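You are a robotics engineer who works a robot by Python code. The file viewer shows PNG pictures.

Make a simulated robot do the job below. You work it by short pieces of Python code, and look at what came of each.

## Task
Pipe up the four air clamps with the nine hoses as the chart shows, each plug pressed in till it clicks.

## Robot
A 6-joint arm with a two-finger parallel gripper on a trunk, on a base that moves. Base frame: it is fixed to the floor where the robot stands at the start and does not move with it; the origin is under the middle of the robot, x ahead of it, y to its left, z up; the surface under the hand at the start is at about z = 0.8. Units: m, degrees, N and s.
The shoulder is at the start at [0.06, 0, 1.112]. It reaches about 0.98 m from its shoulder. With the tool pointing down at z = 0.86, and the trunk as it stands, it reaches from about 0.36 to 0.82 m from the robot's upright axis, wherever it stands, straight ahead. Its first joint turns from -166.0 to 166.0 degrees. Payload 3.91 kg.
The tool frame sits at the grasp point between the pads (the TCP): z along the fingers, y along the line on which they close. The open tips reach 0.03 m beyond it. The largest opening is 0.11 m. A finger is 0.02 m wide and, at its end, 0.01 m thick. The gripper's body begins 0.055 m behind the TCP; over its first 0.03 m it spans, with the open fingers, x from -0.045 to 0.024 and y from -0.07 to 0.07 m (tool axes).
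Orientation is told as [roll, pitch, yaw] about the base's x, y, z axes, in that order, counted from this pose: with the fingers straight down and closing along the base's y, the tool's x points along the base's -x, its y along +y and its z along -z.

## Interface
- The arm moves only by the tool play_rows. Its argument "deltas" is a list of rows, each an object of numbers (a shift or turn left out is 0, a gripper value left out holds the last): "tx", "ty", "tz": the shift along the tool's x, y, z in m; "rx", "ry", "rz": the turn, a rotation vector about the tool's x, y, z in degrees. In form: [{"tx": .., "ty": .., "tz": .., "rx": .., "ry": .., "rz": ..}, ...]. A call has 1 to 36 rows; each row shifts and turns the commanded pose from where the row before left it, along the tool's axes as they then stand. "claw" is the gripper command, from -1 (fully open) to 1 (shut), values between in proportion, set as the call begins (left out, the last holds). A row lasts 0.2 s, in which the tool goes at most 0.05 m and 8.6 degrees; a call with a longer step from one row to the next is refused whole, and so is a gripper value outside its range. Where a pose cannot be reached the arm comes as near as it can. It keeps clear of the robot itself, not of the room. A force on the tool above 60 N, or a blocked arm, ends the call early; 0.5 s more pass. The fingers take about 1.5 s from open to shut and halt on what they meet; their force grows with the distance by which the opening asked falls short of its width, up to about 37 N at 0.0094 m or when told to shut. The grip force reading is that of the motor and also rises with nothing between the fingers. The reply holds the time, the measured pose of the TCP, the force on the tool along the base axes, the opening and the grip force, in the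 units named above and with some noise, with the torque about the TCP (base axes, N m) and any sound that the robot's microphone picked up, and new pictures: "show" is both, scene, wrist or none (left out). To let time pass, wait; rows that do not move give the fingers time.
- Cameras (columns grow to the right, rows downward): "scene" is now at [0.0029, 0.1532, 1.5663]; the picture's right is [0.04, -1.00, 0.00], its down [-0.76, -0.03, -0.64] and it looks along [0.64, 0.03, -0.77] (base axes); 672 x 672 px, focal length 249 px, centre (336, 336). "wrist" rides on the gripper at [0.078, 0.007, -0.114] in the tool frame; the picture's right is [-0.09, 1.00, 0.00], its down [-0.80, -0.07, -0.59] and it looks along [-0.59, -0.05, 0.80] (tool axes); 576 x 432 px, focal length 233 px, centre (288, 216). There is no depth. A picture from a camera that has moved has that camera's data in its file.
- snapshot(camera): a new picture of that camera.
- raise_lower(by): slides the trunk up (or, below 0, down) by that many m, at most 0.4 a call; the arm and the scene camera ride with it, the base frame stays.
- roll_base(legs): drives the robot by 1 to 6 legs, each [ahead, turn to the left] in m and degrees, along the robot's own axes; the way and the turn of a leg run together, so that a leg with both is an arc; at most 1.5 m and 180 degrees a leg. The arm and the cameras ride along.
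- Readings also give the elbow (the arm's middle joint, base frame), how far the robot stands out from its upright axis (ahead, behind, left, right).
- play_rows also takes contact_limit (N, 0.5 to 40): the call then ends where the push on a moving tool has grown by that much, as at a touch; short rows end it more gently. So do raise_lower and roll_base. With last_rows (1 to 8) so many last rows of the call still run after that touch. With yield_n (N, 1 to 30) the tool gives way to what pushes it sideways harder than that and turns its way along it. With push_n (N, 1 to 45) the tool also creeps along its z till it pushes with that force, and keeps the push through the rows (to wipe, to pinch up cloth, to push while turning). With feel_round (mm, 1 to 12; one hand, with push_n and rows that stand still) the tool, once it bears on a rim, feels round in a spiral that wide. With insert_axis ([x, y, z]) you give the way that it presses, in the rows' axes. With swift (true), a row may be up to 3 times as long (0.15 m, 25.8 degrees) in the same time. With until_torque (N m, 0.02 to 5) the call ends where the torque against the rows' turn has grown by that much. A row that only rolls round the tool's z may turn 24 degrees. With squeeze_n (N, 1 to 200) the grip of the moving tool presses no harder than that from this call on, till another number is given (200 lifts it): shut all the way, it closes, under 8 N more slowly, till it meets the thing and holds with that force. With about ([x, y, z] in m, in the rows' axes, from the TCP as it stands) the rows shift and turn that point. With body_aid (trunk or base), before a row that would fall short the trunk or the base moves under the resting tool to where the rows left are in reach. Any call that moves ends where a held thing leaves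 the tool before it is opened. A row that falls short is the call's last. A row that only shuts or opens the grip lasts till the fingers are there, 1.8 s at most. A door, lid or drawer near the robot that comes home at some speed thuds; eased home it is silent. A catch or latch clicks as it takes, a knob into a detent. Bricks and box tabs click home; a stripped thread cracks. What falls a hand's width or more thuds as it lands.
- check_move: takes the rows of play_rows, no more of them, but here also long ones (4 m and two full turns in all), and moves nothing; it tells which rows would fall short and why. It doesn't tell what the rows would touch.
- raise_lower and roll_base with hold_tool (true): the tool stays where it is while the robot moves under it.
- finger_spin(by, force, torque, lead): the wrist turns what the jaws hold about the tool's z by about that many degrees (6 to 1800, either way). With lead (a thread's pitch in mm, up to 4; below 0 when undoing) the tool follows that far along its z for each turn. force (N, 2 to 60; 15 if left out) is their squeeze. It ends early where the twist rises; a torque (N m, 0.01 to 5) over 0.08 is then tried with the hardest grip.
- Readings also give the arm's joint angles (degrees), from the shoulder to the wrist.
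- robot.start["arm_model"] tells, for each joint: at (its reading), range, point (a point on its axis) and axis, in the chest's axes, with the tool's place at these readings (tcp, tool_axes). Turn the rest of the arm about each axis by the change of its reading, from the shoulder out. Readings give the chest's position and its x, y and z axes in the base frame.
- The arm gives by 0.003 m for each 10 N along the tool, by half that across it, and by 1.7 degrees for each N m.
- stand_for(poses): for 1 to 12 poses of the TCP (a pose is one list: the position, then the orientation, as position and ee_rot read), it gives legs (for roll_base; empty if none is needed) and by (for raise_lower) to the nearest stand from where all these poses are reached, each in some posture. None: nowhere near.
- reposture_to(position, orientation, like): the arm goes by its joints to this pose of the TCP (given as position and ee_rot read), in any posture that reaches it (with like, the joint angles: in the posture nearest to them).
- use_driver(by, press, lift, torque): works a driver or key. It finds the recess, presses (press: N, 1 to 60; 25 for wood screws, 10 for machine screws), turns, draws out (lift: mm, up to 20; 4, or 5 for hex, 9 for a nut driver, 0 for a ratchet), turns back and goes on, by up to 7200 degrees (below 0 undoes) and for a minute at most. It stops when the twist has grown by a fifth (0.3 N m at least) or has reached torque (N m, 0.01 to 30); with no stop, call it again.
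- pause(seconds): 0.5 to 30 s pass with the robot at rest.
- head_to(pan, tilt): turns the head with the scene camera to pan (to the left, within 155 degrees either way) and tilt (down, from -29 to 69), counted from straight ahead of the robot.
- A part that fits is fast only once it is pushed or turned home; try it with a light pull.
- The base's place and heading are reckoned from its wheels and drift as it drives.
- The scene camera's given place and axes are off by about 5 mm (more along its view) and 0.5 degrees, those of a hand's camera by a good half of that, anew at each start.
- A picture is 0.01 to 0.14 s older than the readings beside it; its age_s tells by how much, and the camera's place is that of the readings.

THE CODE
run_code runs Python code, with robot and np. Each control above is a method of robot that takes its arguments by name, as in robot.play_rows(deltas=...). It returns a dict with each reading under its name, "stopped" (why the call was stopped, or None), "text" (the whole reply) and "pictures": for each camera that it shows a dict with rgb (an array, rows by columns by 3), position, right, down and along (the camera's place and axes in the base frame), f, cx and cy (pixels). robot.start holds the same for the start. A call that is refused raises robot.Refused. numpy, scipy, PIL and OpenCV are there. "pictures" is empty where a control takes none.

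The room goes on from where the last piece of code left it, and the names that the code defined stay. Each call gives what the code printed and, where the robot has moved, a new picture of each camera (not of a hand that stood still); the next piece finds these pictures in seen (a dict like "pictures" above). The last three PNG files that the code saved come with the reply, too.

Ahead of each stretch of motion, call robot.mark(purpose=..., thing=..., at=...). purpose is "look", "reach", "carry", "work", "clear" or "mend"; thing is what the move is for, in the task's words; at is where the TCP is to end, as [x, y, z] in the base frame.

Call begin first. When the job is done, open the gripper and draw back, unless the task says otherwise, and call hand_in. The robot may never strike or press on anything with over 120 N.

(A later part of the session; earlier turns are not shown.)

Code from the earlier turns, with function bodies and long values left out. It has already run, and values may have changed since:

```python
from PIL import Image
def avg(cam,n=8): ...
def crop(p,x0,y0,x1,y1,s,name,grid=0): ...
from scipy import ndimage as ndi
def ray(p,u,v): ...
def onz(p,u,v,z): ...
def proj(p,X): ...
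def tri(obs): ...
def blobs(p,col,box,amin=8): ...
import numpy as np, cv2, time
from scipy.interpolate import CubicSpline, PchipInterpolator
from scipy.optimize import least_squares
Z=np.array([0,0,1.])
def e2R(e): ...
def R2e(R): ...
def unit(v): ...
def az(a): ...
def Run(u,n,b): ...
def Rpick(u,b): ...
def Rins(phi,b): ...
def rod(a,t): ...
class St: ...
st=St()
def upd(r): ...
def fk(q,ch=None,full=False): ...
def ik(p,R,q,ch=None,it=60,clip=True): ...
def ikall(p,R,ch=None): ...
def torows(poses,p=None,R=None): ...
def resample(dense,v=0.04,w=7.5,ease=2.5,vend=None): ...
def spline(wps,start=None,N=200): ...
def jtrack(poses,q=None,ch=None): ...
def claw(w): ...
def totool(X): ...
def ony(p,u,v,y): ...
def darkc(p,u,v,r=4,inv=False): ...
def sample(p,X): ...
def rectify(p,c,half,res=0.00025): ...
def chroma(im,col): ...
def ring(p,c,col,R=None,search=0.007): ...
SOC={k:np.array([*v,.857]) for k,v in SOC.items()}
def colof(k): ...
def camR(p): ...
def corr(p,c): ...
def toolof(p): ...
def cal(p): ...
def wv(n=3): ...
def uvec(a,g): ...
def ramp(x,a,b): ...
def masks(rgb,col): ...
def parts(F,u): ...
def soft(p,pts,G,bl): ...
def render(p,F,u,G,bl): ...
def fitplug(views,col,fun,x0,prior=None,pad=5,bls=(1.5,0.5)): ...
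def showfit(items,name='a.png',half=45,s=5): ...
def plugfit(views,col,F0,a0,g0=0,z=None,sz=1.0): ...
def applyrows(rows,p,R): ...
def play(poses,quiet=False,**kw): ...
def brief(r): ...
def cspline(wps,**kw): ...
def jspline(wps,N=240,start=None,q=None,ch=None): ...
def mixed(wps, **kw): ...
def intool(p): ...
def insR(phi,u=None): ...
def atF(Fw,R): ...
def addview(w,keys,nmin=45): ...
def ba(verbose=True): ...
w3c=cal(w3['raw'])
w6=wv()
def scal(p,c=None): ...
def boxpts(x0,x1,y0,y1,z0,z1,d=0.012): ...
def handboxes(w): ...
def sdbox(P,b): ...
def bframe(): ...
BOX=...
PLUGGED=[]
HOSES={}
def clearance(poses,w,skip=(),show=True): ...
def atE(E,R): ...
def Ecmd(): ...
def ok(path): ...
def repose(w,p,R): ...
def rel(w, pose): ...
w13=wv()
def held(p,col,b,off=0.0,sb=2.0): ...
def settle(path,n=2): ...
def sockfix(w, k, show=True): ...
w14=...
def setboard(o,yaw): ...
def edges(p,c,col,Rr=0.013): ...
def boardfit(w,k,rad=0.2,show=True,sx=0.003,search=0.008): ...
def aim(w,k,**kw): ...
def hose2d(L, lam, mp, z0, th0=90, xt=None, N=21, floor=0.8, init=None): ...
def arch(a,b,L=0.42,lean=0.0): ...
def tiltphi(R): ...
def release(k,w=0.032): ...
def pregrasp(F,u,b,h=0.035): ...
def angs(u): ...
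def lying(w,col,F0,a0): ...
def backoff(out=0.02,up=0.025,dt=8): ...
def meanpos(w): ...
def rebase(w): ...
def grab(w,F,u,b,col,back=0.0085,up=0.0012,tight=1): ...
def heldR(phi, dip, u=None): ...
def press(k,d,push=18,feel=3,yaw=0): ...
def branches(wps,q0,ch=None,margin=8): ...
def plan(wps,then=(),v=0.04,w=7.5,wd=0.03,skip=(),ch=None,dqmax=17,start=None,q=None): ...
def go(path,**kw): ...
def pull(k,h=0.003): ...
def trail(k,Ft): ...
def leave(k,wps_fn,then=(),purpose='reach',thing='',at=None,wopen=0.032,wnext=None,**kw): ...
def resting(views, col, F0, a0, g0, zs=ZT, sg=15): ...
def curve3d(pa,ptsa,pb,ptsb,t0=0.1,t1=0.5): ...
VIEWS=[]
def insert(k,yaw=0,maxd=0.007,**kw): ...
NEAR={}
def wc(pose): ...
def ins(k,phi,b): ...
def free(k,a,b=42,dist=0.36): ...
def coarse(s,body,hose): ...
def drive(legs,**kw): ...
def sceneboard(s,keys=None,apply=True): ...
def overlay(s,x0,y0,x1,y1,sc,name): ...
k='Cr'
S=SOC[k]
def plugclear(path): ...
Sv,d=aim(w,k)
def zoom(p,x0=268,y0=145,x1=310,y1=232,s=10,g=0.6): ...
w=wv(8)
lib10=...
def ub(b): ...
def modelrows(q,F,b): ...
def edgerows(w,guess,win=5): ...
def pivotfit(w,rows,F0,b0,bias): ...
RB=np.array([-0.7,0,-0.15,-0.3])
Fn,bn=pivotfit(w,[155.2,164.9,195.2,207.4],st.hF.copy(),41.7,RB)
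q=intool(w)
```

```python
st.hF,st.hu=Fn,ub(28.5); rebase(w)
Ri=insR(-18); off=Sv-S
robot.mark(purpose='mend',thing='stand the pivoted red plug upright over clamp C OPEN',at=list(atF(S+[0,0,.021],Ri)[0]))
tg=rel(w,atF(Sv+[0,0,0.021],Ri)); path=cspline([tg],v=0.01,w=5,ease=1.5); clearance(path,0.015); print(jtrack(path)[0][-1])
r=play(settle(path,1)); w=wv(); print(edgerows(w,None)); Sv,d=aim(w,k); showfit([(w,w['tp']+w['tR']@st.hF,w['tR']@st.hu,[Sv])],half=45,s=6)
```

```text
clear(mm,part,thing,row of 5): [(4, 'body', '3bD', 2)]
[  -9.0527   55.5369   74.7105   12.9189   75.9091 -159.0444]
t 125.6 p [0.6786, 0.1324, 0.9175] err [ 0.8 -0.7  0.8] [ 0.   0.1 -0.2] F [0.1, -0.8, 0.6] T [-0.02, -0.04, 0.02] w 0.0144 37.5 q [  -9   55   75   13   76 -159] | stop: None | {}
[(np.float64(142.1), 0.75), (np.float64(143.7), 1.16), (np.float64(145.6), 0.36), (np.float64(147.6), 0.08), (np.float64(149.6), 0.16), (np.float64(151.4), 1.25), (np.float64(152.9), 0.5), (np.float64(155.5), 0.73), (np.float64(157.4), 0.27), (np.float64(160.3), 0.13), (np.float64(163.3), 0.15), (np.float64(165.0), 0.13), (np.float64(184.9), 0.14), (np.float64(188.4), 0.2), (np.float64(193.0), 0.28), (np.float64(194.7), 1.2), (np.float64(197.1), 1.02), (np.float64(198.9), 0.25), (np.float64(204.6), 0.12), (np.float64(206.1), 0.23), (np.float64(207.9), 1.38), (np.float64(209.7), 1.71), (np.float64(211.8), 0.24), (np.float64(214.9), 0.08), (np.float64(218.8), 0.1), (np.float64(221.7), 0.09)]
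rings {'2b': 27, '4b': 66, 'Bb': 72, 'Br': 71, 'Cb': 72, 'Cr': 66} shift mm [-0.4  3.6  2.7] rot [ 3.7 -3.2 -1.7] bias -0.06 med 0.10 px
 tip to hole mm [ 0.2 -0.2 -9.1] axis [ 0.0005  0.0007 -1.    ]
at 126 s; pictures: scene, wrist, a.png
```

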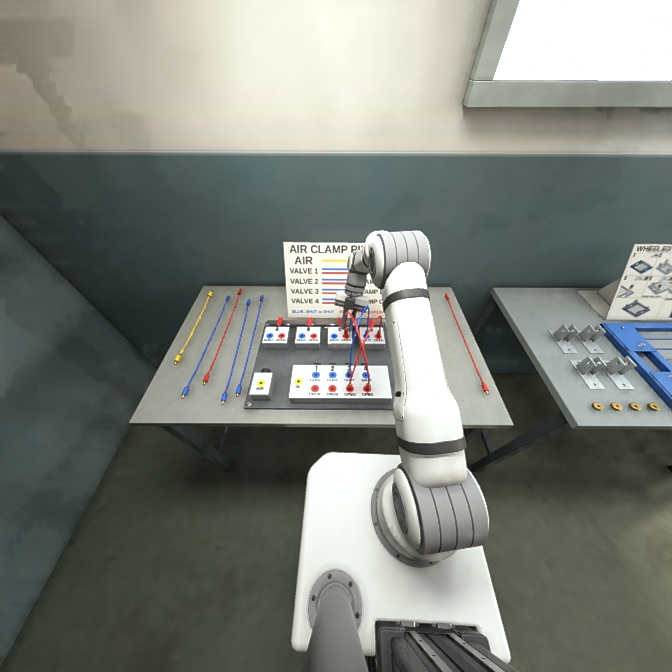

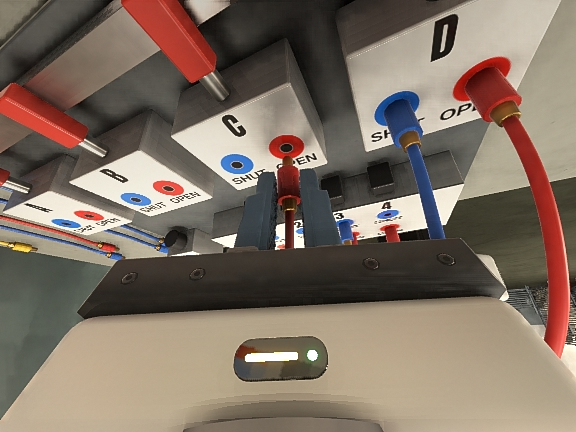

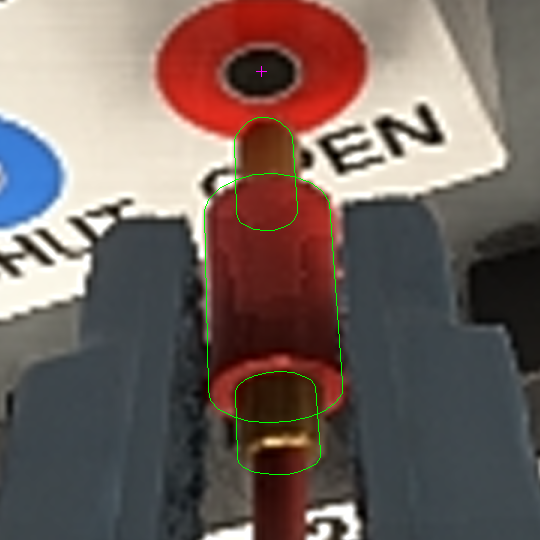

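```python
r=press(k,d)
if 'snap' in str(r.get('heard','')): pull(k)
w=wv(); print([(float(a),b) for a,b in edgerows(w,None) if b>0.5]); showfit([(w,w['tp']+w['tR']@st.hF,w['tR']@st.hu,[])],half=45,s=5)
```

```text
press: t 130.7 heard snap went [0.0022, -0.0006, -0.0092] F [1.1, -0.4, 1.5] q [  -8.   60.   71.   14.   79. -160.] | stopped in row 10: it sank and bears again, or is held from two sides; the commanded pose is now the measured one
 turned [1.  3.5 0. ] F over face mm [0.4 1.8 1.1]
pull: rose 0.1 mm F [-0.29, -0.48, -7.21] None None
[(158.8, 1.2), (164.1, 0.68), (195.7, 0.92), (197.7, 0.58), (208.7, 0.74), (210.6, 1.41)]
at 132 s; pictures: scene, wrist, a.png
```

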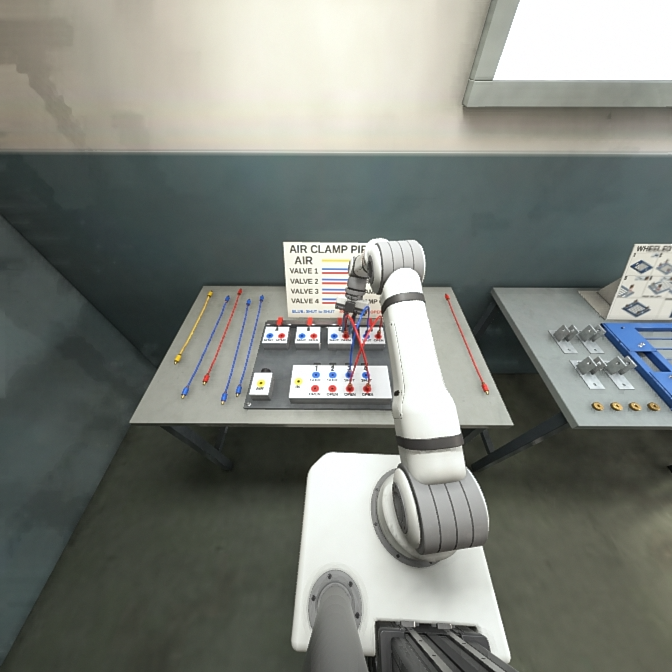

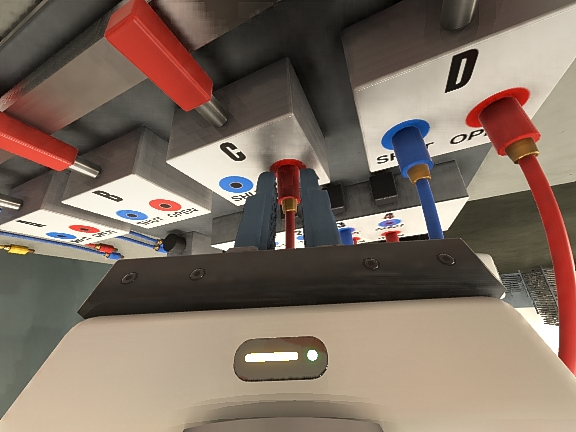

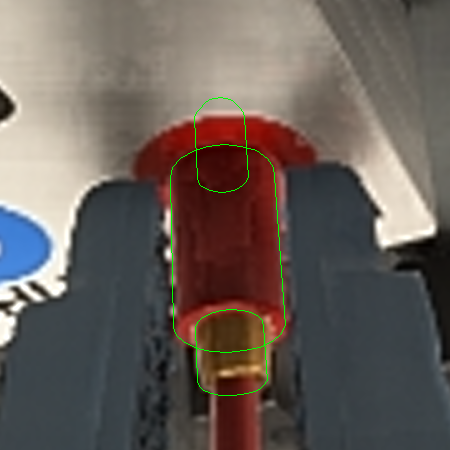

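```python
def handboxes(w):
    h=w/2
    return dict(f1=(-.01,.01,h,h+.011,.012,.03),f2=(-.01,.01,-h-.011,-h,.012,.03),g1=(-.011,.011,h,h+.02,-.055,.012),g2=(-.011,.011,-h-.02,-h,-.055,.012),
      body=(-.028,.026,-.06,.06,-.115,-.055),conn=(-.045,-.025,-.02,.02,-.115,-.055),wrist=(-.045,.045,-.048,.048,-.25,-.115),cam=(.066,.108,-.013,.027,-.146,-.104),stem=(.04,.075,-.003,.017,-.14,-.12))
HOSES['4rC']=arch('4r','Cr')
Fg,ug=NEAR['B3']; B=38
wl=lambda:[backoff(0.022,0.025,5),atE([0.695,0.21,0.955],Rins(-20,18)),atE([0.60,0.37,0.97],Rins(-100,-8)),atE(Fg+[0.03,-0.01,0.09],Run(uvec(192,14),Z,B)),pregrasp(Fg,ug,B)]
path=plan(wl(),[pregrasp(Fg,ug,B,0)],wd=0.028); clearance([pregrasp(Fg,ug,B,0.001)],0.028)
```

```text
branch [[12, 78, -159], [11, 74, -148], [-6, 62, -37], [20, 90, 28], [30, 98, 32], [30, 98, 31]]
joint min [ -46.   43.   49.   -6.   62. -160.] max [-8. 76. 81. 30. 98. 32.] end [-45.  76.  49.  30.  98.  32.]
clear(mm,part,thing,row of 30): [(11, 'f1', '4rC', 0), (12, 'f2', '4rC', 0), (14, 'g1', '4rC', 0), (15, 'body', '3bD', 0)]
30 rows, max dq [ 4.  5.  4.  5.  4. 10.] ik err 0.0000 end q [-45.  76.  49.  30.  98.  32.]
clear(mm,part,thing,row of 1): [(1, 'f1', 'table', 0), (1, 'f2', 'plate', 0), (1, 'f2', 'table', 0), (2, 'g2', 'plate', 0), (11, 'g1', 'table', 0), (11, 'g2', 'table', 0), (15, 'body', 'air', 0)]
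at 132 s; pictures: none, as the robot has not moved
```

```python
r=leave('Cr',wl,[pregrasp(Fg,ug,B,0)],thing='near plug of the second blue hose',at=pregrasp(Fg,ug,B,0)[0],wopen=0.028)
w=wv(); F,u=lying(w,'b',Fg,185.6); showfit([(w,F,u,[])],half=45,s=5)
```

```text
branch [[12, 78, -159], [11, 74, -148], [-6, 62, -37], [20, 90, 28], [30, 98, 32], [30, 98, 31]]
joint min [ -46.   43.   48.   -6.   62. -160.] max [-8. 77. 81. 30. 98. 32.] end [-45.  77.  48.  30.  98.  32.]
clear(mm,part,thing,row of 30): [(6, 'f1', 'Cr', 0), (8, 'f2', 'Cr', 0), (11, 'f1', '4rC', 0), (11, 'g1', 'Cr', 0), (12, 'g2', 'Cr', 0), (13, 'f2', '4rC', 0), (14, 'body', '3bD', 0), (14, 'g1', '4rC', 0)]
30 rows, max dq [ 4.  5.  4.  5.  4. 10.] ik err 0.0000 end q [-45.  77.  48.  30.  98.  32.]
t 139.4 p [0.4731, 0.4947, 0.8592] err [ 1.3 -0.8 -1.8] [ 0.2 -0.4  0. ] F [0.4, 0.1, 0.2] T [0.02, 0.0, 0.0] w 0.0286 0.0 q [-45  77  48  30  98  32] | stop: None | {}
lying plug F [0.4372 0.4931 0.8075] az 183.2 err 0.140
at 139 s; pictures: scene, wrist, a.png
```

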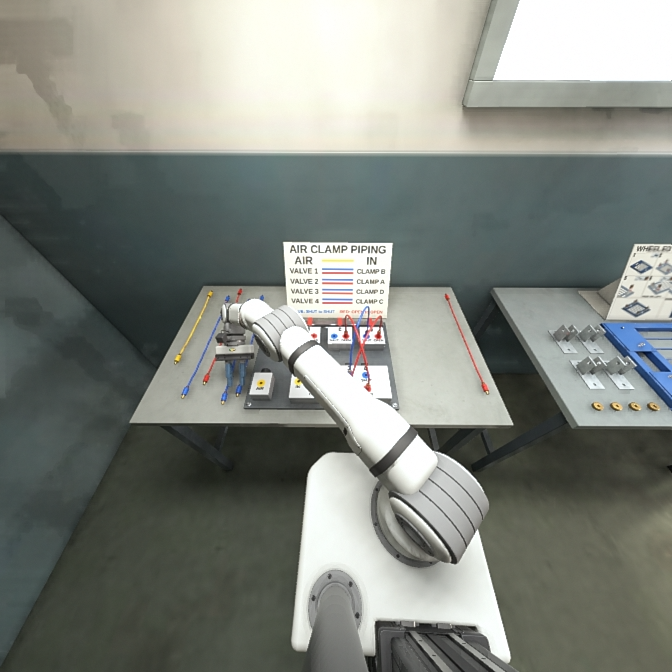

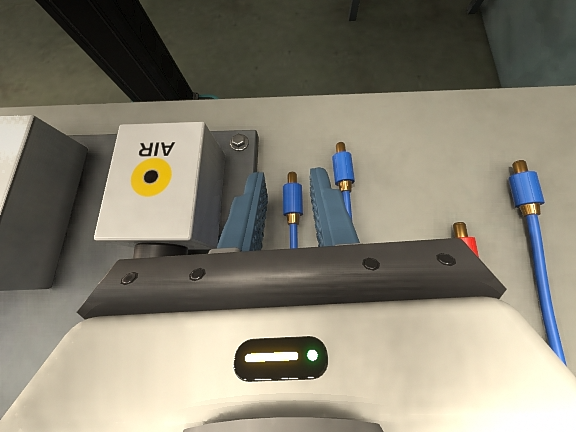

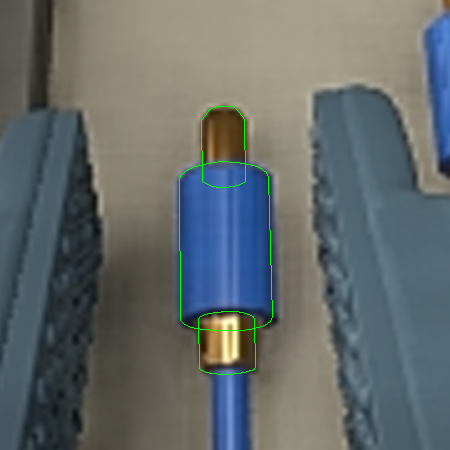

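```python
print('edge',onz(w,258,168,.808),onz(w,258,131,.808)); g=ring(w,SOC['AIR'],'y'); print('AIR',g,SOC['AIR'])
NEAR['B2']=lying(w,'b',onz(w,341.5,155,.8075),185); NEAR['B1']=lying(w,'b',onz(w,521.5,177,.8075),180)
def grab(w,F,u,b,col,back=0.008,up=0.0010,wopen=None):
    Rg=Rpick(u,b); tg=atE(F-back*u+[0,0,up],Rg); m=meanpos(w)
    d=tg[0]-w['tp']; d[2]=tg[0][2]-m[2]; rebase(w); p=st.cmd[0]
    r=play(cspline([(p+[d[0],d[1],d[2]+0.016],Rg),(p+d,Rg)],v=0.008,ease=1.5),contact_limit=4,quiet=True,**({'claw':claw(wopen)} if wopen else {})); Ez=(st.p+0.03*st.R[:,2])[2]
    print('down: F',r['contact_force'],r['stopped'],'E z %.4f'%Ez)
    if r['stopped'] and Ez>tg[0][2]+0.03*Rg[2,2]+0.003: print('stopped high'); return wv()
    r=play([st.cmd]*4,claw=1); w2=wv(); rebase(w2); q,Fh,uh=held(w2,col,b,up); showfit([(q,Fh,uh,[np.array([0,0,.03])])],half=45,s=4); st.b=b; st.wg=w2
    print('rows',np.round(modelrows(q,Fh,np.degrees(np.arctan2(uh[0],uh[2])))+RB,1),[(float(a),b) for a,b in edgerows(w2,None) if b>0.3]); return w2
w=grab(w,F+[0,0.0005,0],u,B,'b',wopen=0.023)
```

```text
edge [0.4218 0.4636 0.808 ] [0.3857 0.4608 0.808 ]
AIR (array([0.4524, 0.4064, 0.857 ]), 0.013168460957323847, 70, 2.192101661158477e-05) [0.4537 0.4071 0.857 ]
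lying plug F [0.4092 0.5337 0.8075] az 185.1 err 0.137
lying plug F [0.4251 0.6731 0.8075] az 180.8 err 0.150
down: F [0.3, -0.9, 0.3] None E z 0.8090
t 142.3 p [0.4693, 0.4975, 0.8273] err [0.5 1.4 0.3] [ 0.  -0.4  0.1] F [0.5, 0.8, 0.5] T [-0.01, -0.01, 0.01] w 0.0145 36.9 q [-45  80  48  32  95  32] | stop: None | {'mean force': [-0.15, -0.05, -0.17]}
held: ahead of tips 8.3 mm, x [ 0.3  0.  -0.1  0.2] F [ 0.0043 -0.0001  0.0371] err 0.148
rows [156.  168.  202.3 215.5] [(155.6, 1.02), (167.4, 0.47), (202.8, 1.02), (205.0, 1.45), (208.5, 0.41), (216.4, 0.96), (217.8, 0.52)]
at 142 s; pictures: scene, wrist, a.png
```

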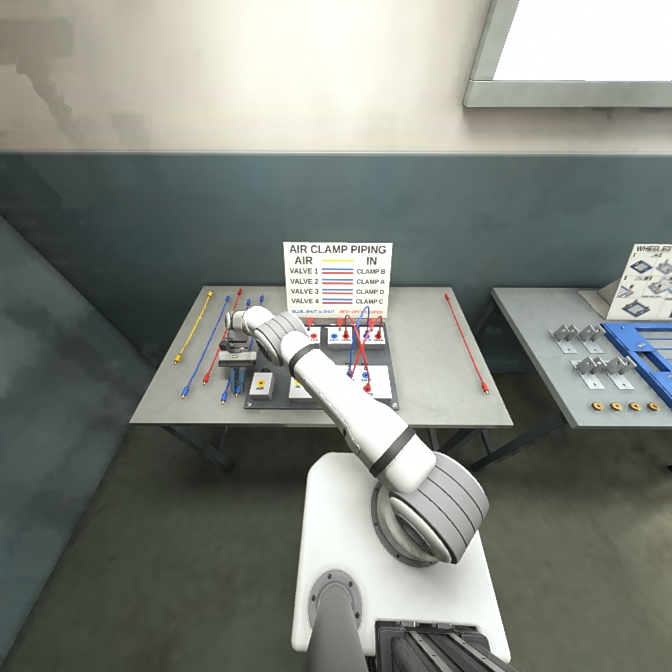

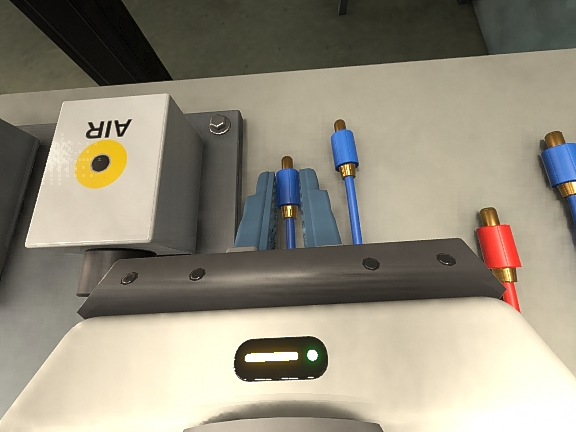

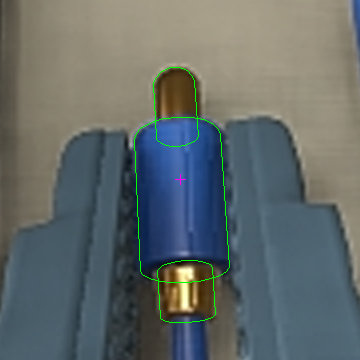

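```python
lib11=r'''
from scipy.optimize import minimize
class Hose:
    def __init__(s,F,u,L=0.425,lam=0.135,mp=0.4,mu=0.6,N=17,obst=()):
        s.l=np.r_[[L/N]*N,0.032,0.012]; s.N=N; s.EI=lam**3; s.mu=mu; s.obst=obst
        s.wt=np.r_[[L/N]*(N-1),L/N/2+mp*0.4,mp*0.6,0]; s.r=np.r_[[0.003]*(N-1),0.0075,0.0075,0.003]
        s.kb=s.EI/(L/N)*np.r_[2,[1]*(N-1),2,30]; s.T=np.tile(-u,(N+2,1)); s.set(F,u); s.P=s.pos(s.T); s.Nf=np.zeros(N+2); s.bf=bframe(); s.step(F,u)
    def set(s,F,u): s.root=F-0.032*u; s.t0=-u
    def pos(s,T): return s.root+np.cumsum(T*s.l[:,None],0)
    def contact(s,P):
        o,Rb=s.bf; Q=(P-o)@Rb; d=np.full(len(P),9.); n=np.zeros_like(P)
        for b in BOX.values():
            c=np.array([b[0]+b[1],b[2]+b[3],b[4]+b[5]])/2; h=np.array([b[1]-b[0],b[3]-b[2],b[5]-b[4]])/2
            if b[4]>0.79: c[2]-=0.05; h[2]+=0.05
            q=np.abs(Q-c)-h; qp=np.maximum(q,0); do=np.linalg.norm(qp,axis=1); dd=do+np.minimum(q.max(1),0); m=dd<np.minimum(d,0.02)
            if m.any():
                nn=np.where(do[:,None]>0,qp/(do[:,None]+1e-12),np.eye(3)[q.argmax(1)])*np.sign(Q-c); d[m]=dd[m]; n[m]=nn[m]@Rb.T
        return d,n
    def step(s,F,u):
        s.set(F,u); P0=s.P
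        for rep in range(3):
            Pc=s.pos(s.T) if rep else P0; d,n=s.contact(Pc); K=400.
            def en(v):
                V=v.reshape(-1,3); nv=np.linalg.norm(V,axis=1)[:,None]; T=V/nv; P=s.pos(T)
                dT=np.diff(np.vstack([s.t0,T]),axis=0); e=0.5*(s.kb*(dT*dT).sum(1)).sum(); g=s.kb[:,None]*dT; gT=g.copy(); gT[:-1]-=g[1:]
                gP=np.zeros_like(P); e+=(s.wt*P[:,2]).sum(); gP[:,2]+=s.wt
                pen=np.maximum(s.r-d-((P-Pc)*n).sum(1),0); e+=0.5*K*(pen*pen).sum(); gP-=K*pen[:,None]*n; s.Nn=K*pen
                D=P-P0; D=D-n*(D*n).sum(1)[:,None]; m=np.sqrt((D*D).sum(1)+1e-7); e+=(s.mu*s.Nf*m).sum(); gP+=(s.mu*s.Nf/m)[:,None]*D
                D=P-P0; e+=0.5*0.02*(D*D).sum(); gP+=0.02*D
                gT+=np.cumsum(gP[::-1],0)[::-1]*s.l[:,None]; gT=(gT-T*(gT*T).sum(1)[:,None])/nv
                return e*1e3,gT.ravel()*1e3
            V=minimize(en,s.T.ravel(),jac=True,method='L-BFGS-B',options=dict(maxiter=150)).x.reshape(-1,3); s.T=V/np.linalg.norm(V,axis=1)[:,None]; en(s.T.ravel()); s.Nf=0.5*s.Nf+0.5*np.minimum(s.Nn,2)
        s.P=s.pos(s.T)
    def free(s): return s.P[-2],angs(s.T[-2])
def simdrag(FU,L=0.425,log=None,h=None,**kw):
    h=h or Hose(*FU[0],L=L,**kw)
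    for i,(F,u) in enumerate(FU):
        h.step(F,u)
        if log and (i%log==0 or i==len(FU)-1): print(i,'held',np.round(F,2),'free',np.round(h.free()[0],3),np.round(h.free()[1]),'top %.2f'%h.P[:,2].max())
    return h
def fu(path,sub=2):
    A=[(p+R@st.hF,R@st.hu) for p,R in path]; out=[A[0]]
    for a,b in zip(A[:-1],A[1:]):
        for t in np.arange(1,sub+1)/sub: out.append((a[0]*(1-t)+b[0]*t,unit(a[1]*(1-t)+b[1]*t)))
    return out
'''
open('lib11.py','w').write(lib11); exec(lib11)
def mk(w,n=45):
    w=np.array(w,float); c=np.r_[0,np.cumsum(np.linalg.norm(np.diff(w[:,:3],axis=0),axis=1))]; X=PchipInterpolator(c,w)(np.linspace(0,c[-1],n)); return [(x[:3],uvec(x[3],x[4])) for x in X]
D1=mk([[.485,-.105,.8075,170,0],[.485,-.105,.84,170,0],[.475,-.08,.93,180,45],[.5,.02,.97,183,90],[.497,.093,.922,190,90],[.494,.123,.857,190,90]])
D2=mk([[.412,-.205,.8075,194,0],[.415,-.205,.845,194,0],[.45,-.18,1.02,185,50],[.455,-.02,.99,160,80],[.441,.097,.912,149,90],[.444,.122,.857,149,90]])
D3=mk([[.509,-.309,.8075,183.5,0],[.509,-.307,.84,184,0],[.49,-.25,.97,195,45],[.465,-.09,.96,222,80],[.446,.039,.907,236,90],[.446,.067,.857,236,90]])
print('seen: (0.773,-0.123) -45 27 | (0.741,-0.092) -29 20 | (0.750,-0.131) -47 20')
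t=time.time()
for lam,mp,mu in[(0.12,0.4,0.7),(0.14,0.4,0.7),(0.16,0.4,0.7),(0.16,0.8,0.7),(0.14,0.4,0.4)]:
    print(lam,mp,mu,[(np.round(h.free()[0][:2],3).tolist(),np.round(h.free()[1]).tolist(),round(float(h.P[:,2].max()),3)) for h in[simdrag(D,lam=lam,mp=mp,mu=mu) for D in(D1,D2,D3)]])
print(time.time()-t)
```

```text
seen: (0.773,-0.123) -45 27 | (0.741,-0.092) -29 20 | (0.750,-0.131) -47 20
0.12 0.4 0.7 [([0.806, -0.134], [-39.0, 1.0], 0.933), ([0.783, -0.09], [-30.0, 5.0], 0.939), ([0.754, -0.202], [-41.0, 2.0], 0.93)]
0.14 0.4 0.7 [([0.798, -0.127], [-39.0, 13.0], 0.947), ([0.773, -0.088], [-32.0, 14.0], 0.95), ([0.75, -0.192], [-40.0, 13.0], 0.942)]
0.16 0.4 0.7 [([0.786, -0.119], [-40.0, 25.0], 0.959), ([0.757, -0.09], [-34.0, 26.0], 0.961), ([0.744, -0.18], [-39.0, 23.0], 0.953)]
0.16 0.8 0.7 [([0.796, -0.126], [-39.0, 17.0], 0.949), ([0.77, -0.088], [-32.0, 18.0], 0.952), ([0.747, -0.192], [-40.0, 16.0], 0.945)]
0.14 0.4 0.4 [([0.795, -0.124], [-39.0, 14.0], 0.95), ([0.767, -0.089], [-33.0, 16.0], 0.953), ([0.749, -0.187], [-40.0, 13.0], 0.946)]
15.37143611907959
at 142 s; pictures: none, as the robot has not moved
```

```python
HP=dict(L=0.415,lam=0.155,mp=0.4,mu=0.6)
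k='Cb'; S=SOC[k]; Ri=insR(-16); p,R=st.cmd
wps=[(p+[-0.002,0.002,0.035],R),atF([0.385,0.50,1.0],heldR(192,45)),atF([0.42,0.39,1.07],heldR(230,66)),atF([0.56,0.28,1.02],heldR(285,78)),atF([0.65,0.20,0.94],heldR(335,88)),atF(S+[0,0,0.022],Ri)]
path=plan(wps,[atF(S,Ri)],wd=0.015); plugclear(path)
h=simdrag(fu([st.cmd]+path+[atF(S,Ri)]),log=6,**HP)
```

```text
branch [[32, 96, 33], [6, 60, 44], [-1, 39, 3], [35, 50, -107], [21, 86, -150], [17, 89, -158], [17, 87, -159]]
joint min [ -60.   11.   48.   -1.   39. -158.] max [-12.  80. 116.  35.  96.  44.] end [ -12.   63.   63.   17.   89. -158.]
clear(mm,part,thing,row of 33): [(8, 'g1', 'Cr', 32), (12, 'f1', 'table', 0), (12, 'f2', 'plate', 0), (12, 'f2', 'table', 0), (12, 'g1', '4rC', 32), (14, 'g2', 'plate', 0)]
33 rows, max dq [ 5.  7.  7.  6.  6. 16.] ik err 0.0000 end q [ -12.   63.   63.   17.   89. -158.]
3bD 0.120; 3rD 0.163; 4rC 0.044; 
0 held [0.44 0.5  0.81] free [0.915 0.522 0.807] [ 3. -1.] top 0.81
6 held [0.43 0.5  0.88] free [0.895 0.521 0.807] [3. 0.] top 0.88
12 held [0.4  0.5  0.95] free [0.836 0.52  0.807] [ 1. 15.] top 0.97
18 held [0.39 0.5  1.  ] free [0.768 0.521 0.809] [-1. 32.] top 1.04
24 held [0.4  0.46 1.05] free [0.708 0.519 0.812] [ 6. 52.] top 1.10
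30 held [0.42 0.39 1.07] free [0.655 0.512 0.813] [11. 63.] top 1.13
36 held [0.46 0.34 1.06] free [0.652 0.512 0.813] [ 9. 64.] top 1.12
42 held [0.52 0.31 1.04] free [0.653 0.511 0.813] [16. 70.] top 1.11
48 held [0.57 0.27 1.01] free [0.652 0.51  0.813] [31. 64.] top 1.09
54 held [0.61 0.24 0.99] free [0.653 0.509 0.812] [52. 60.] top 1.07
60 held [0.65 0.2  0.95] free [0.655 0.507 0.812] [77. 54.] top 1.04
66 held [0.66 0.18 0.88] free [0.656 0.506 0.81 ] [88. 47.] top 1.00
68 held [0.66 0.18 0.86] free [0.655 0.507 0.81 ] [79. 45.] top 0.98
at 142 s; pictures: none, as the robot has not moved
```

```python
wps[2]=atF([0.41,0.41,1.07],heldR(230,66))
path=plan(wps,[atF(S,Ri)],wd=0.015)
robot.mark(purpose='carry',thing='blue hose plug to clamp C SHUT',at=list(atF(S,Ri)[0]))
def look(k,**kw):
    w=wv(4); q=intool(w); b=np.degrees(np.arctan2(st.hu[0],st.hu[2])); m=modelrows(q,st.hF,b)+RB; E=[(float(a),g) for a,g in edgerows(w,None) if g>0.3]
    near=[min(E,key=lambda e:abs(e[0]-x)-0.8*min(e[1],1))[0] for x in m]; st.dev=np.array(near)-m
    print('rows model',np.round(m,1),'seen',near,'all',[e for e in E if e[0]>150])
    Sv,d=aim(w,k,**kw); showfit([(w,w['tp']+w['tR']@st.hF,w['tR']@st.hu,[Sv])],half=45,s=5); VIEWS.append((k,w,list(PLUGGED))); return w,Sv,d
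r=go(settle(path,1)); w,Sv,d=look(k)
```

```text
branch [[32, 96, 33], [6, 60, 44], [-2, 40, 7], [35, 50, -107], [21, 86, -150], [17, 89, -158], [17, 87, -159]]
joint min [ -60.   12.   48.   -2.   40. -158.] max [-12.  80. 115.  35.  96.  44.] end [ -12.   63.   63.   17.   89. -158.]
clear(mm,part,thing,row of 33): [(8, 'g1', 'Cr', 32), (12, 'f1', 'table', 0), (12, 'f2', 'plate', 0), (12, 'f2', 'table', 0), (12, 'g1', '4rC', 32), (14, 'g2', 'plate', 0)]
33 rows, max dq [ 5.  7.  7.  6.  6. 16.] ik err 0.0000 end q [ -12.   63.   63.   17.   89. -158.]
t 149.4 p [0.6776, 0.1732, 0.9129] err [-1.2 -1.6  2. ] [-0.1 -0.2 -0.3] F [0.2, 0.1, -1.0] T [-0.02, 0.01, 0.01] w 0.0145 37.0 q [ -12   62   64   17   88 -158] | stop: None | {}
rows model [156.  168.  202.3 215.5] seen [155.6, 168.3, 202.6, 216.0] all [(151.3, 0.72), (155.6, 1.12), (168.3, 0.4), (202.6, 1.28), (204.6, 0.99), (216.0, 1.51), (217.8, 1.36)]
rings {'4b': 60, 'Ar': 71, 'Bb': 72, 'Br': 71, 'Cb': 71} shift mm [-0.1  3.8  1.1] rot [-0.1 -1.1 -4.6] bias -0.06 med 0.11 px
 tip to hole mm [  1.2   2.2 -12. ] axis [ 0.0034 -0.0031 -1.    ]
at 150 s; pictures: scene, wrist, a.png
```

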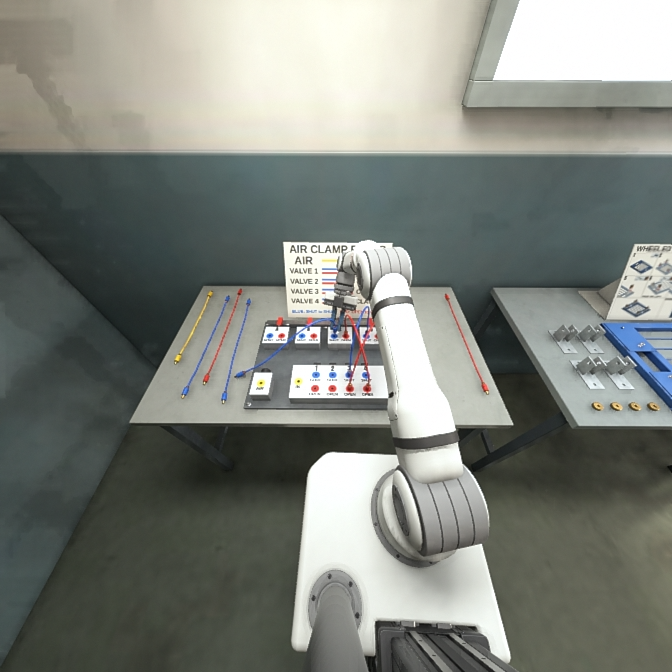

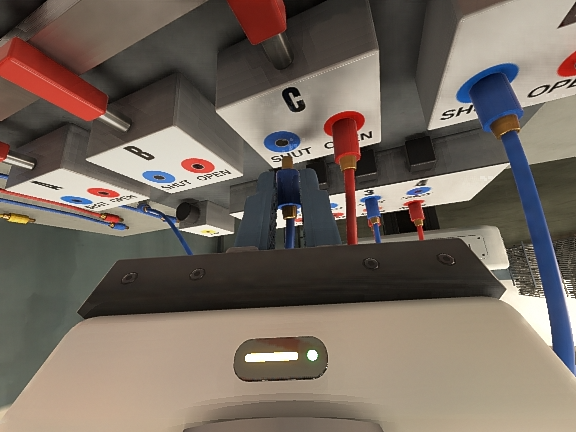

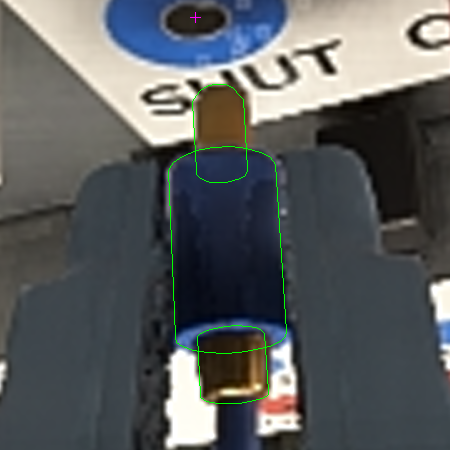

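```python
def finish(k,d,**kw):
    r=press(k,d,**kw)
    if 'snap' in str(r.get('heard','')): pull(k)
    else: print('NO SNAP')
    return r
r=finish(k,d); w=wv(); s=scal(avg('scene',4)); crop(s,215,310,345,410,7,'b.png',10); crop(w,110,180,240,270,6,'a.png',10)
```

```text
press: t 156.9 heard snap went [0.0002, 0.0018, -0.0126] F [0.2, -0.3, 0.7] q [ -12.   67.   60.   17.   90. -158.] | stopped in row 10: it sank and bears again, or is held from two sides; the commanded pose is now the measured one
 turned [0.5 2.4 0.3] F over face mm [-0.3  2.  -0.9]
pull: rose 0.1 mm F [-0.31, -0.38, -4.45] None None
at 158 s; pictures: scene, wrist, b.png, a.png
```

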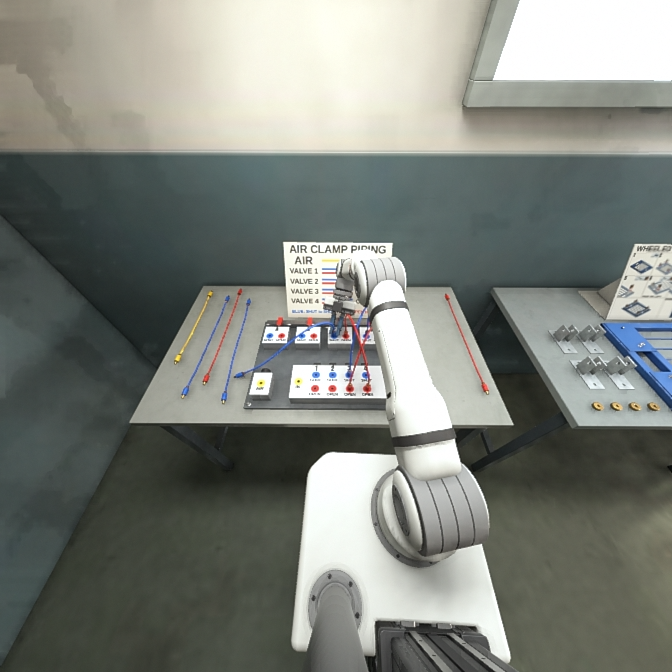

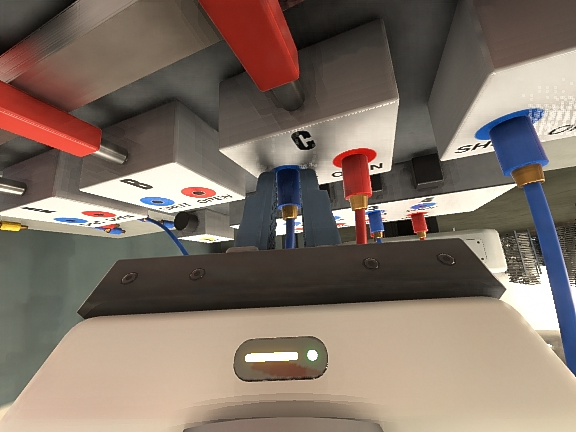

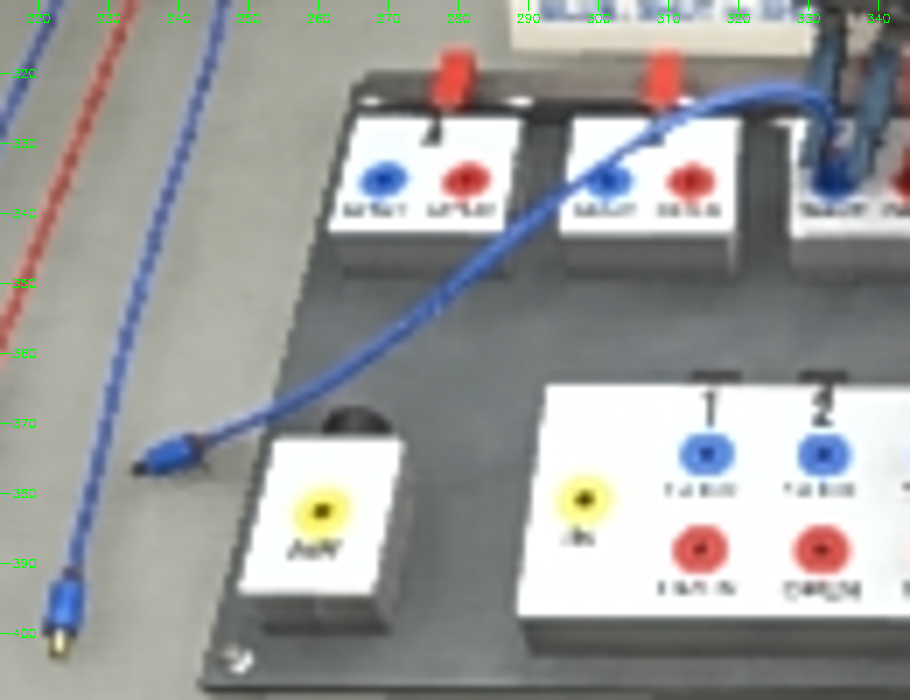

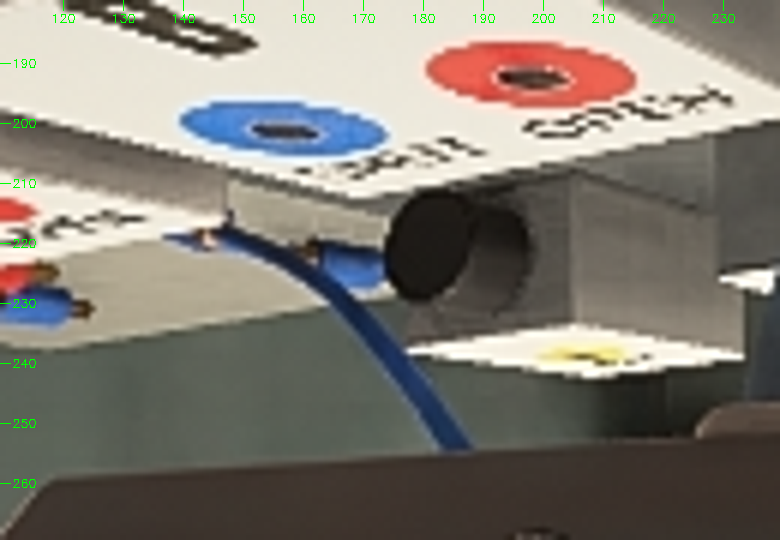

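```python
BOX['knob']=(0.02,0.05,0.32,0.36,.8,.85)
Fg=onz(s,236,375.7,.8075); ug=uvec(113,15); print(Fg); B2=42
HOSES['CbF']=trail('Cb',Fg)
wl=lambda:[backoff(0.022,0.025,8),atE([0.705,0.24,0.99],Rins(-45,14)),atE([0.62,0.39,1.0],Rins(195,-8)),atE(Fg+[0.012,-0.02,0.10],Run(uvec(122,22),Z,B2))]
path=plan(wl(),[pregrasp(Fg,ug,B2,0)],wd=0.028)
r=leave('Cb',wl,[pregrasp(Fg,ug,B2,0)],thing='free plug of the second blue hose',at=pregrasp(Fg,ug,B2,0)[0],wopen=0.028)
wa=wv(); sa=scal(avg('scene',3)); print(proj(wa,Fg))
```

```text
[0.5049 0.517  0.8075]
branch [[14, 86, -158], [13, 68, -123], [3, 71, 21], [37, 46, 74], [60, 37, 58]]
joint min [ -42.   46.   60.    3.   46. -158.] max [-11.  67.  88.  37.  91.  74.] end [-42.  47.  88.  37.  46.  74.]
clear(mm,part,thing,row of 35): [(2, 'g1', 'Cr', 0), (7, 'g1', '4rC', 0), (10, 'f1', 'C', 0), (10, 'f2', 'C', 0), (11, 'f1', 'CbF', 0), (11, 'f1', 'Cr', 0), (13, 'f2', 'CbF', 0), (14, 'g1', 'CbF', 0)]
35 rows, max dq [1. 6. 5. 4. 6. 9.] ik err 0.0000 end q [-42.  47.  88.  37.  46.  74.]
branch [[14, 85, -158], [13, 68, -123], [3, 71, 21], [37, 46, 74], [60, 37, 58]]
joint min [ -42.   46.   60.    3.   46. -158.] max [-12.  67.  88.  37.  91.  74.] end [-42.  48.  88.  37.  46.  74.]
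clear(mm,part,thing,row of 35): [(2, 'g1', 'Cr', 0), (5, 'f1', 'Cb', 0), (6, 'g1', '4rC', 0), (8, 'f1', 'C', 0), (8, 'f2', 'C', 0), (8, 'f2', 'Cb', 0), (8, 'g1', 'Cb', 0), (11, 'f1', 'CbF', 0), (11, 'f1', 'Cr', 0), (11, 'g2', 'Cb', 0)]
35 rows, max dq [1. 6. 5. 4. 6. 9.] ik err 0.0000 end q [-42.  48.  88.  37.  46.  74.]
t 166.3 p [0.5218, 0.4864, 0.9339] err [-2.   0.5 -0.6] [-0.   0.1 -0.1] F [-0.3, 0.0, 0.6] T [-0.03, -0.01, -0.02] w 0.0288 0.1 q [-42  48  88  37  46  74] | stop: None | {}
[292.3481 160.1485]
at 166 s; pictures: scene, wrist
```

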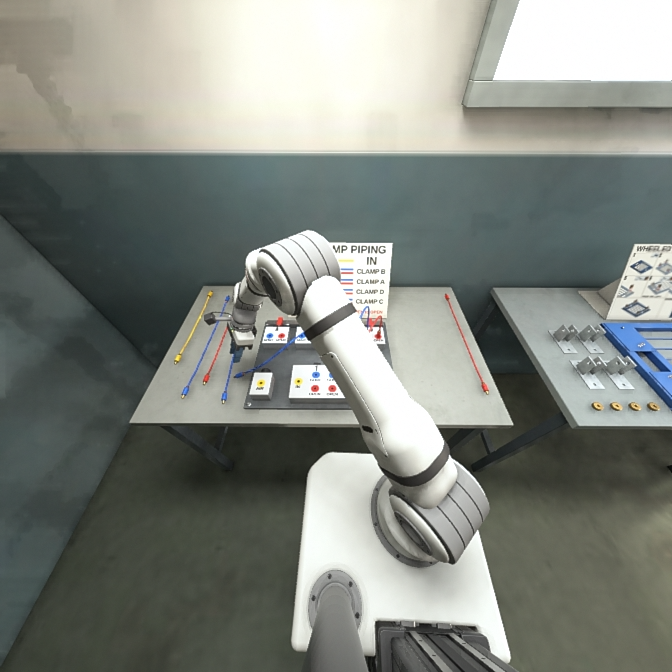

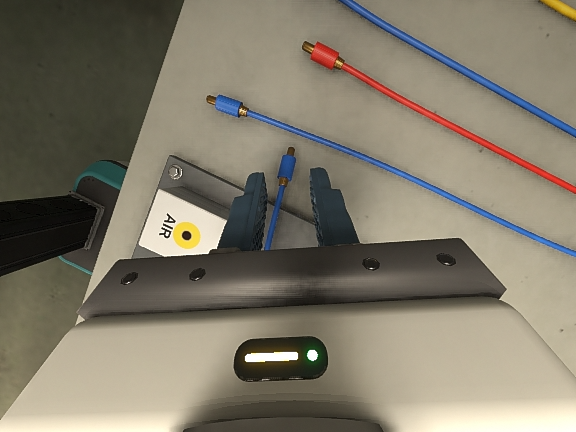

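```python
F,u=resting([wa],'b',onz(wa,289.5,156.5,.8075),108,15,sg=30)
for g in(0,7,14,21):
    F_,u_=resting([wa],'b',F,angs(u)[0],g,sg=0.1); a=proj(sa,F_+0.012*u_); b=proj(sa,F_-0.045*u_); print('   slope in scene %.2f'%((a[1]-b[1])/(b[0]-a[0])),np.round(a,1),np.round(b,1))
showfit([(wa,F,u,[])],half=25,s=8); crop(sa,225,355,275,385,16,'b.png',5)
```

```text
resting plug F [0.5002 0.5177 0.807 ] az 104.6 dip 21.4 err 0.129
resting plug F [0.4997 0.5198 0.8075] az 103.5 dip 0.0 err 0.145
   slope in scene 0.17 [231.3 377.5] [248.  374.7]
resting plug F [0.4999 0.5191 0.8074] az 103.8 dip 7.0 err 0.138
   slope in scene 0.24 [231.7 377.7] [247.7 373.8]
resting plug F [0.5001 0.5185 0.8073] az 104.2 dip 14.0 err 0.133
   slope in scene 0.32 [232.1 377.9] [247.2 373. ]
resting plug F [0.5002 0.5177 0.807 ] az 104.6 dip 21.0 err 0.129
   slope in scene 0.42 [232.6 378.1] [246.6 372.2]
at 166 s; pictures: a.png, b.png
```

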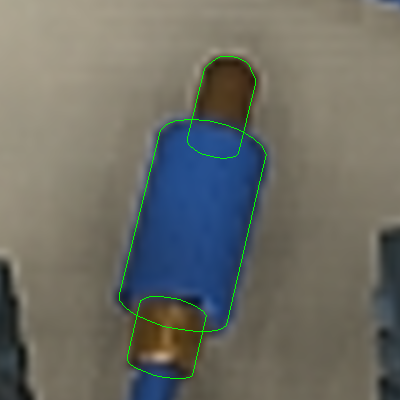

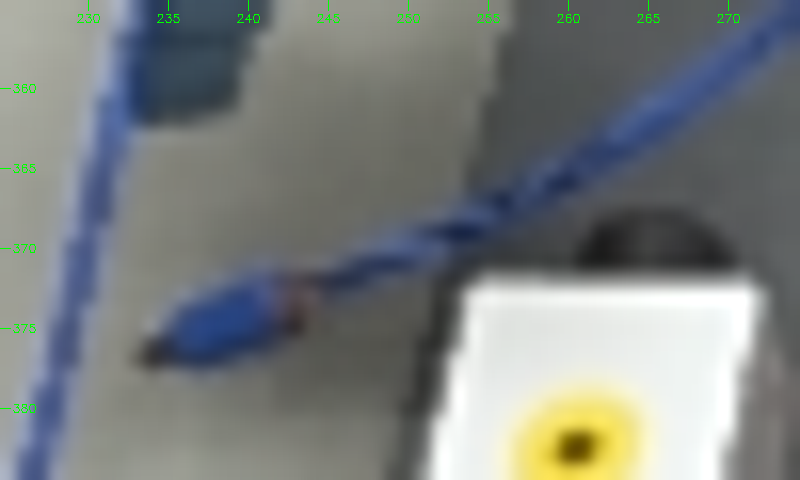

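```python
def grab(w,F,u,b,col,back=0.0085,up=0.0010,wopen=None):
    Rg=Rpick(u,b); n=unit(Z-u*u[2]); tg=atE(F-back*u+up*n,Rg); m=meanpos(w)
    d=tg[0]-w['tp']; d[2]=tg[0][2]-m[2]; rebase(w); p=st.cmd[0]
    r=play(cspline([(p+[d[0],d[1],d[2]+min(0.016,-d[2]/2)],Rg),(p+d,Rg)],v=0.008,ease=1.5),contact_limit=4,quiet=True,**({'claw':claw(wopen)} if wopen else {})); Ez=(st.p+0.03*st.R[:,2])[2]
    print('down: F',r['contact_force'],r['stopped'],'E z %.4f of %.4f'%(Ez,tg[0][2]+0.03*Rg[2,2]))
    if r['stopped'] and Ez>tg[0][2]+0.03*Rg[2,2]+0.003: print('stopped high'); return wv()
    r=play([st.cmd]*4,claw=1); w2=wv(); rebase(w2); q,Fh,uh=held(w2,col,b,up); showfit([(q,Fh,uh,[np.array([0,0,.03])])],half=45,s=4); st.b=b; st.wg=w2
    print('rows',np.round(modelrows(q,Fh,np.degrees(np.arctan2(uh[0],uh[2])))+RB,1),[(float(a),b) for a,b in edgerows(w2,None) if b>0.3]); return w2
B2=40; F,u=resting([wa],'b',F,104.5,20,sg=0.1)
c=clearance([pregrasp(F,u,B2,-0.002)],0.028)
path=plan([pregrasp(F,u,B2)],wd=0.028); r=go(settle(path,1),quiet=True); w=wv(); F,u=resting([w],'b',F,*angs(u),sg=2)
w=grab(w,F,u,B2,'b',up=-0.002)
```

```text
resting plug F [0.5002 0.5178 0.807 ] az 104.5 dip 20.0 err 0.129
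clear(mm,part,thing,row of 1): [(-2, 'conn', 'CbF', 0), (2, 'conn', 'air', 0), (2, 'g1', 'CbF', 0), (3, 'f1', 'table', 0), (3, 'f2', 'table', 0), (4, 'f1', 'CbF', 0), (6, 'body', 'CbF', 0), (9, 'conn', 'knob', 0), (10, 'body', 'air', 0)]
branch [[58, 31, 69]]
joint min [-44.  48.  88.  37.  31.  69.] max [-42.  51.  96.  58.  46.  74.] end [-44.  51.  96.  58.  31.  69.]
clear(mm,part,thing,row of 5): []
5 rows, max dq [1. 1. 3. 7. 5. 2.] ik err 0.0000 end q [-44.  51.  96.  58.  31.  69.]
resting plug F [0.5006 0.5171 0.807 ] az 104.6 dip 20.2 err 0.130
down: F [0.2, -0.2, 0.8] None E z 0.8079 of 0.8081
t 171.1 p [0.5093, 0.4936, 0.8344] err [ 1.2 -1.8  0.3] [ 0.   0.3 -0.4] F [0.0, -1.0, -0.3] T [0.01, 0.01, 0.03] w 0.0144 36.7 q [-44  55  94  61  30  65] | stop: None | {'mean force': [-0.07, -0.17, 0.0]}
held: ahead of tips 9.4 mm, x [ 1.4 -0.  -0.1 -0.1] F [ 0.0075 -0.0001  0.0359] err 0.145
rows [152.1 164.6 199.7 213.1] [(151.9, 0.78), (164.3, 0.44), (201.2, 0.61), (202.6, 0.48), (214.7, 0.68)]
at 171 s; pictures: scene, wrist, a.png
```

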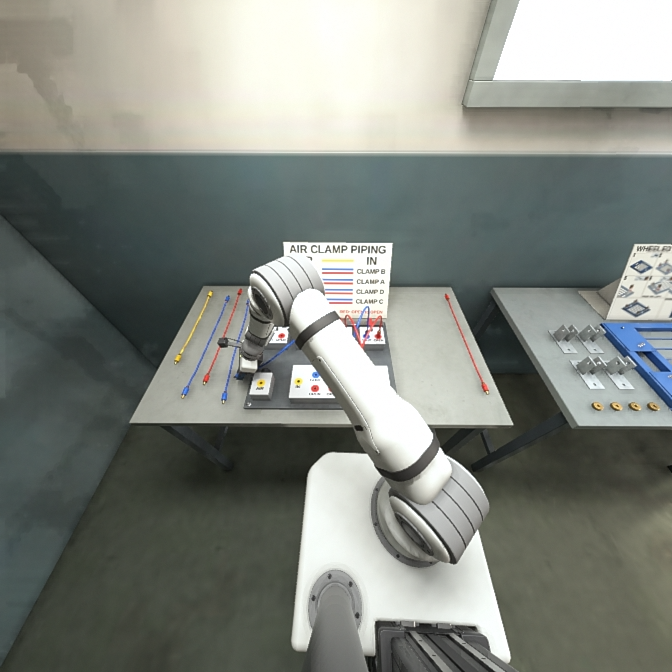

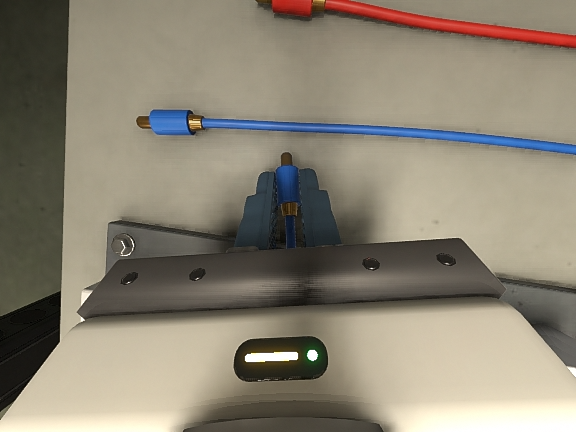

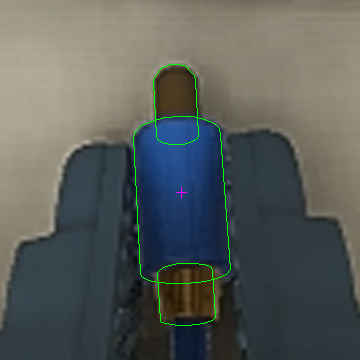

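```python
Fn,bn=pivotfit(w,[151.9,164.3,201.0,214.5],st.hF.copy(),40,RB); st.hF,st.hu=Fn,ub(bn)
HOSES.pop('CbF')
k='4b'; S=SOC[k]; Ri=insR(268); p,R=st.cmd
wps=[(p+[0.003,-0.003,0.04],R),atF([0.48,0.39,0.99],heldR(135,45)),atF([0.47,0.19,1.08],heldR(195,58)),atF([0.49,0.035,1.05],heldR(245,72)),atF([0.497,0.04,0.95],heldR(264,86)),atF(S+[0,0,0.022],Ri)]
path=plan(wps,[atF(S,Ri)],v=0.035,wd=0.015); plugclear(path)
```

```text
pivot fit: beta 42.4 slide -0.4 side 0.4 res [-0.3  0.6 -0.1 -0.3] F [ 0.0081 -0.0001  0.0349]
branch [[56, 32, 70], [3, 49, 88], [-4, 43, 17], [36, 43, -100], [56, 48, -147], [66, 46, -163], [69, 45, -167]]
joint min [ -45.   -2.   94.   -4.   30. -163.] max [ 16.  55. 134.  66.  49.  88.] end [  13.   36.  132.   66.   46. -163.]
clear(mm,part,thing,row of 32): [(13, 'conn', 'air', 0), (14, 'f1', 'table', 0), (14, 'f2', 'table', 0)]
32 rows, max dq [ 6.  7.  4. 10.  4. 17.] ik err 0.0000 end q [  13.   36.  132.   66.   46. -163.]
3bD 0.055; 3rD 0.051; 4rC 0.039;
at 171 s; pictures: none, as the robot has not moved
```

```python
Ri=insR(276); wps[-2]=atF([0.497,0.04,0.95],heldR(270,86)); wps[-1]=atF(S+[0,0,0.022],Ri)
path=plan(wps,[atF(S,Ri)],v=0.035,wd=0.015)
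robot.mark(purpose='carry',thing='blue hose plug to valve 4 SHUT',at=list(atF(S,Ri)[0]))
r=go(settle(path,1)); w,Sv,d=look(k); s=scal(avg('scene',3)); crop(s,315,285,415,395,6,'b.png',10)
```

```text
branch [[56, 32, 70], [3, 49, 88], [-4, 43, 17], [36, 43, -100], [51, 50, -148], [58, 49, -161], [60, 47, -164]]
joint min [ -45.   -2.   94.   -4.   30. -161.] max [ 16.  55. 134.  61.  50.  88.] end [  13.   37.  128.   58.   49. -161.]
clear(mm,part,thing,row of 33): [(13, 'conn', 'air', 0), (14, 'f1', 'table', 0), (14, 'f2', 'table', 0)]
33 rows, max dq [ 6.  7.  4. 10.  4. 16.] ik err 0.0000 end q [  13.   37.  128.   58.   49. -161.]
t 178.3 p [0.5, 0.0527, 0.9118] err [2.4 1.9 1.6] [-0.4 -0.1  0. ] F [-0.7, 0.8, 0.3] T [0.0, -0.01, 0.02] w 0.0141 37.0 q [  12   36  128   58   48 -161] | stop: None | {}
rows model [151.6 164.9 200.9 214.2] seen [151.5, 164.3, 201.2, 214.7] all [(151.5, 1.43), (164.3, 0.42), (199.3, 0.42), (201.2, 0.56), (202.6, 0.46), (213.1, 0.75), (214.7, 1.37)]
rings {'2r': 27, '4b': 72} shift mm [ 2.  -0.1  1.9] rot [ 0.4 -0.8 -0.3] bias 0.01 med 0.08 px
 tip to hole mm [ -0.9  -2.  -11.5] axis [ 0.0027 -0.0042 -1.    ]
at 178 s; pictures: scene, wrist, a.png, b.png
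```

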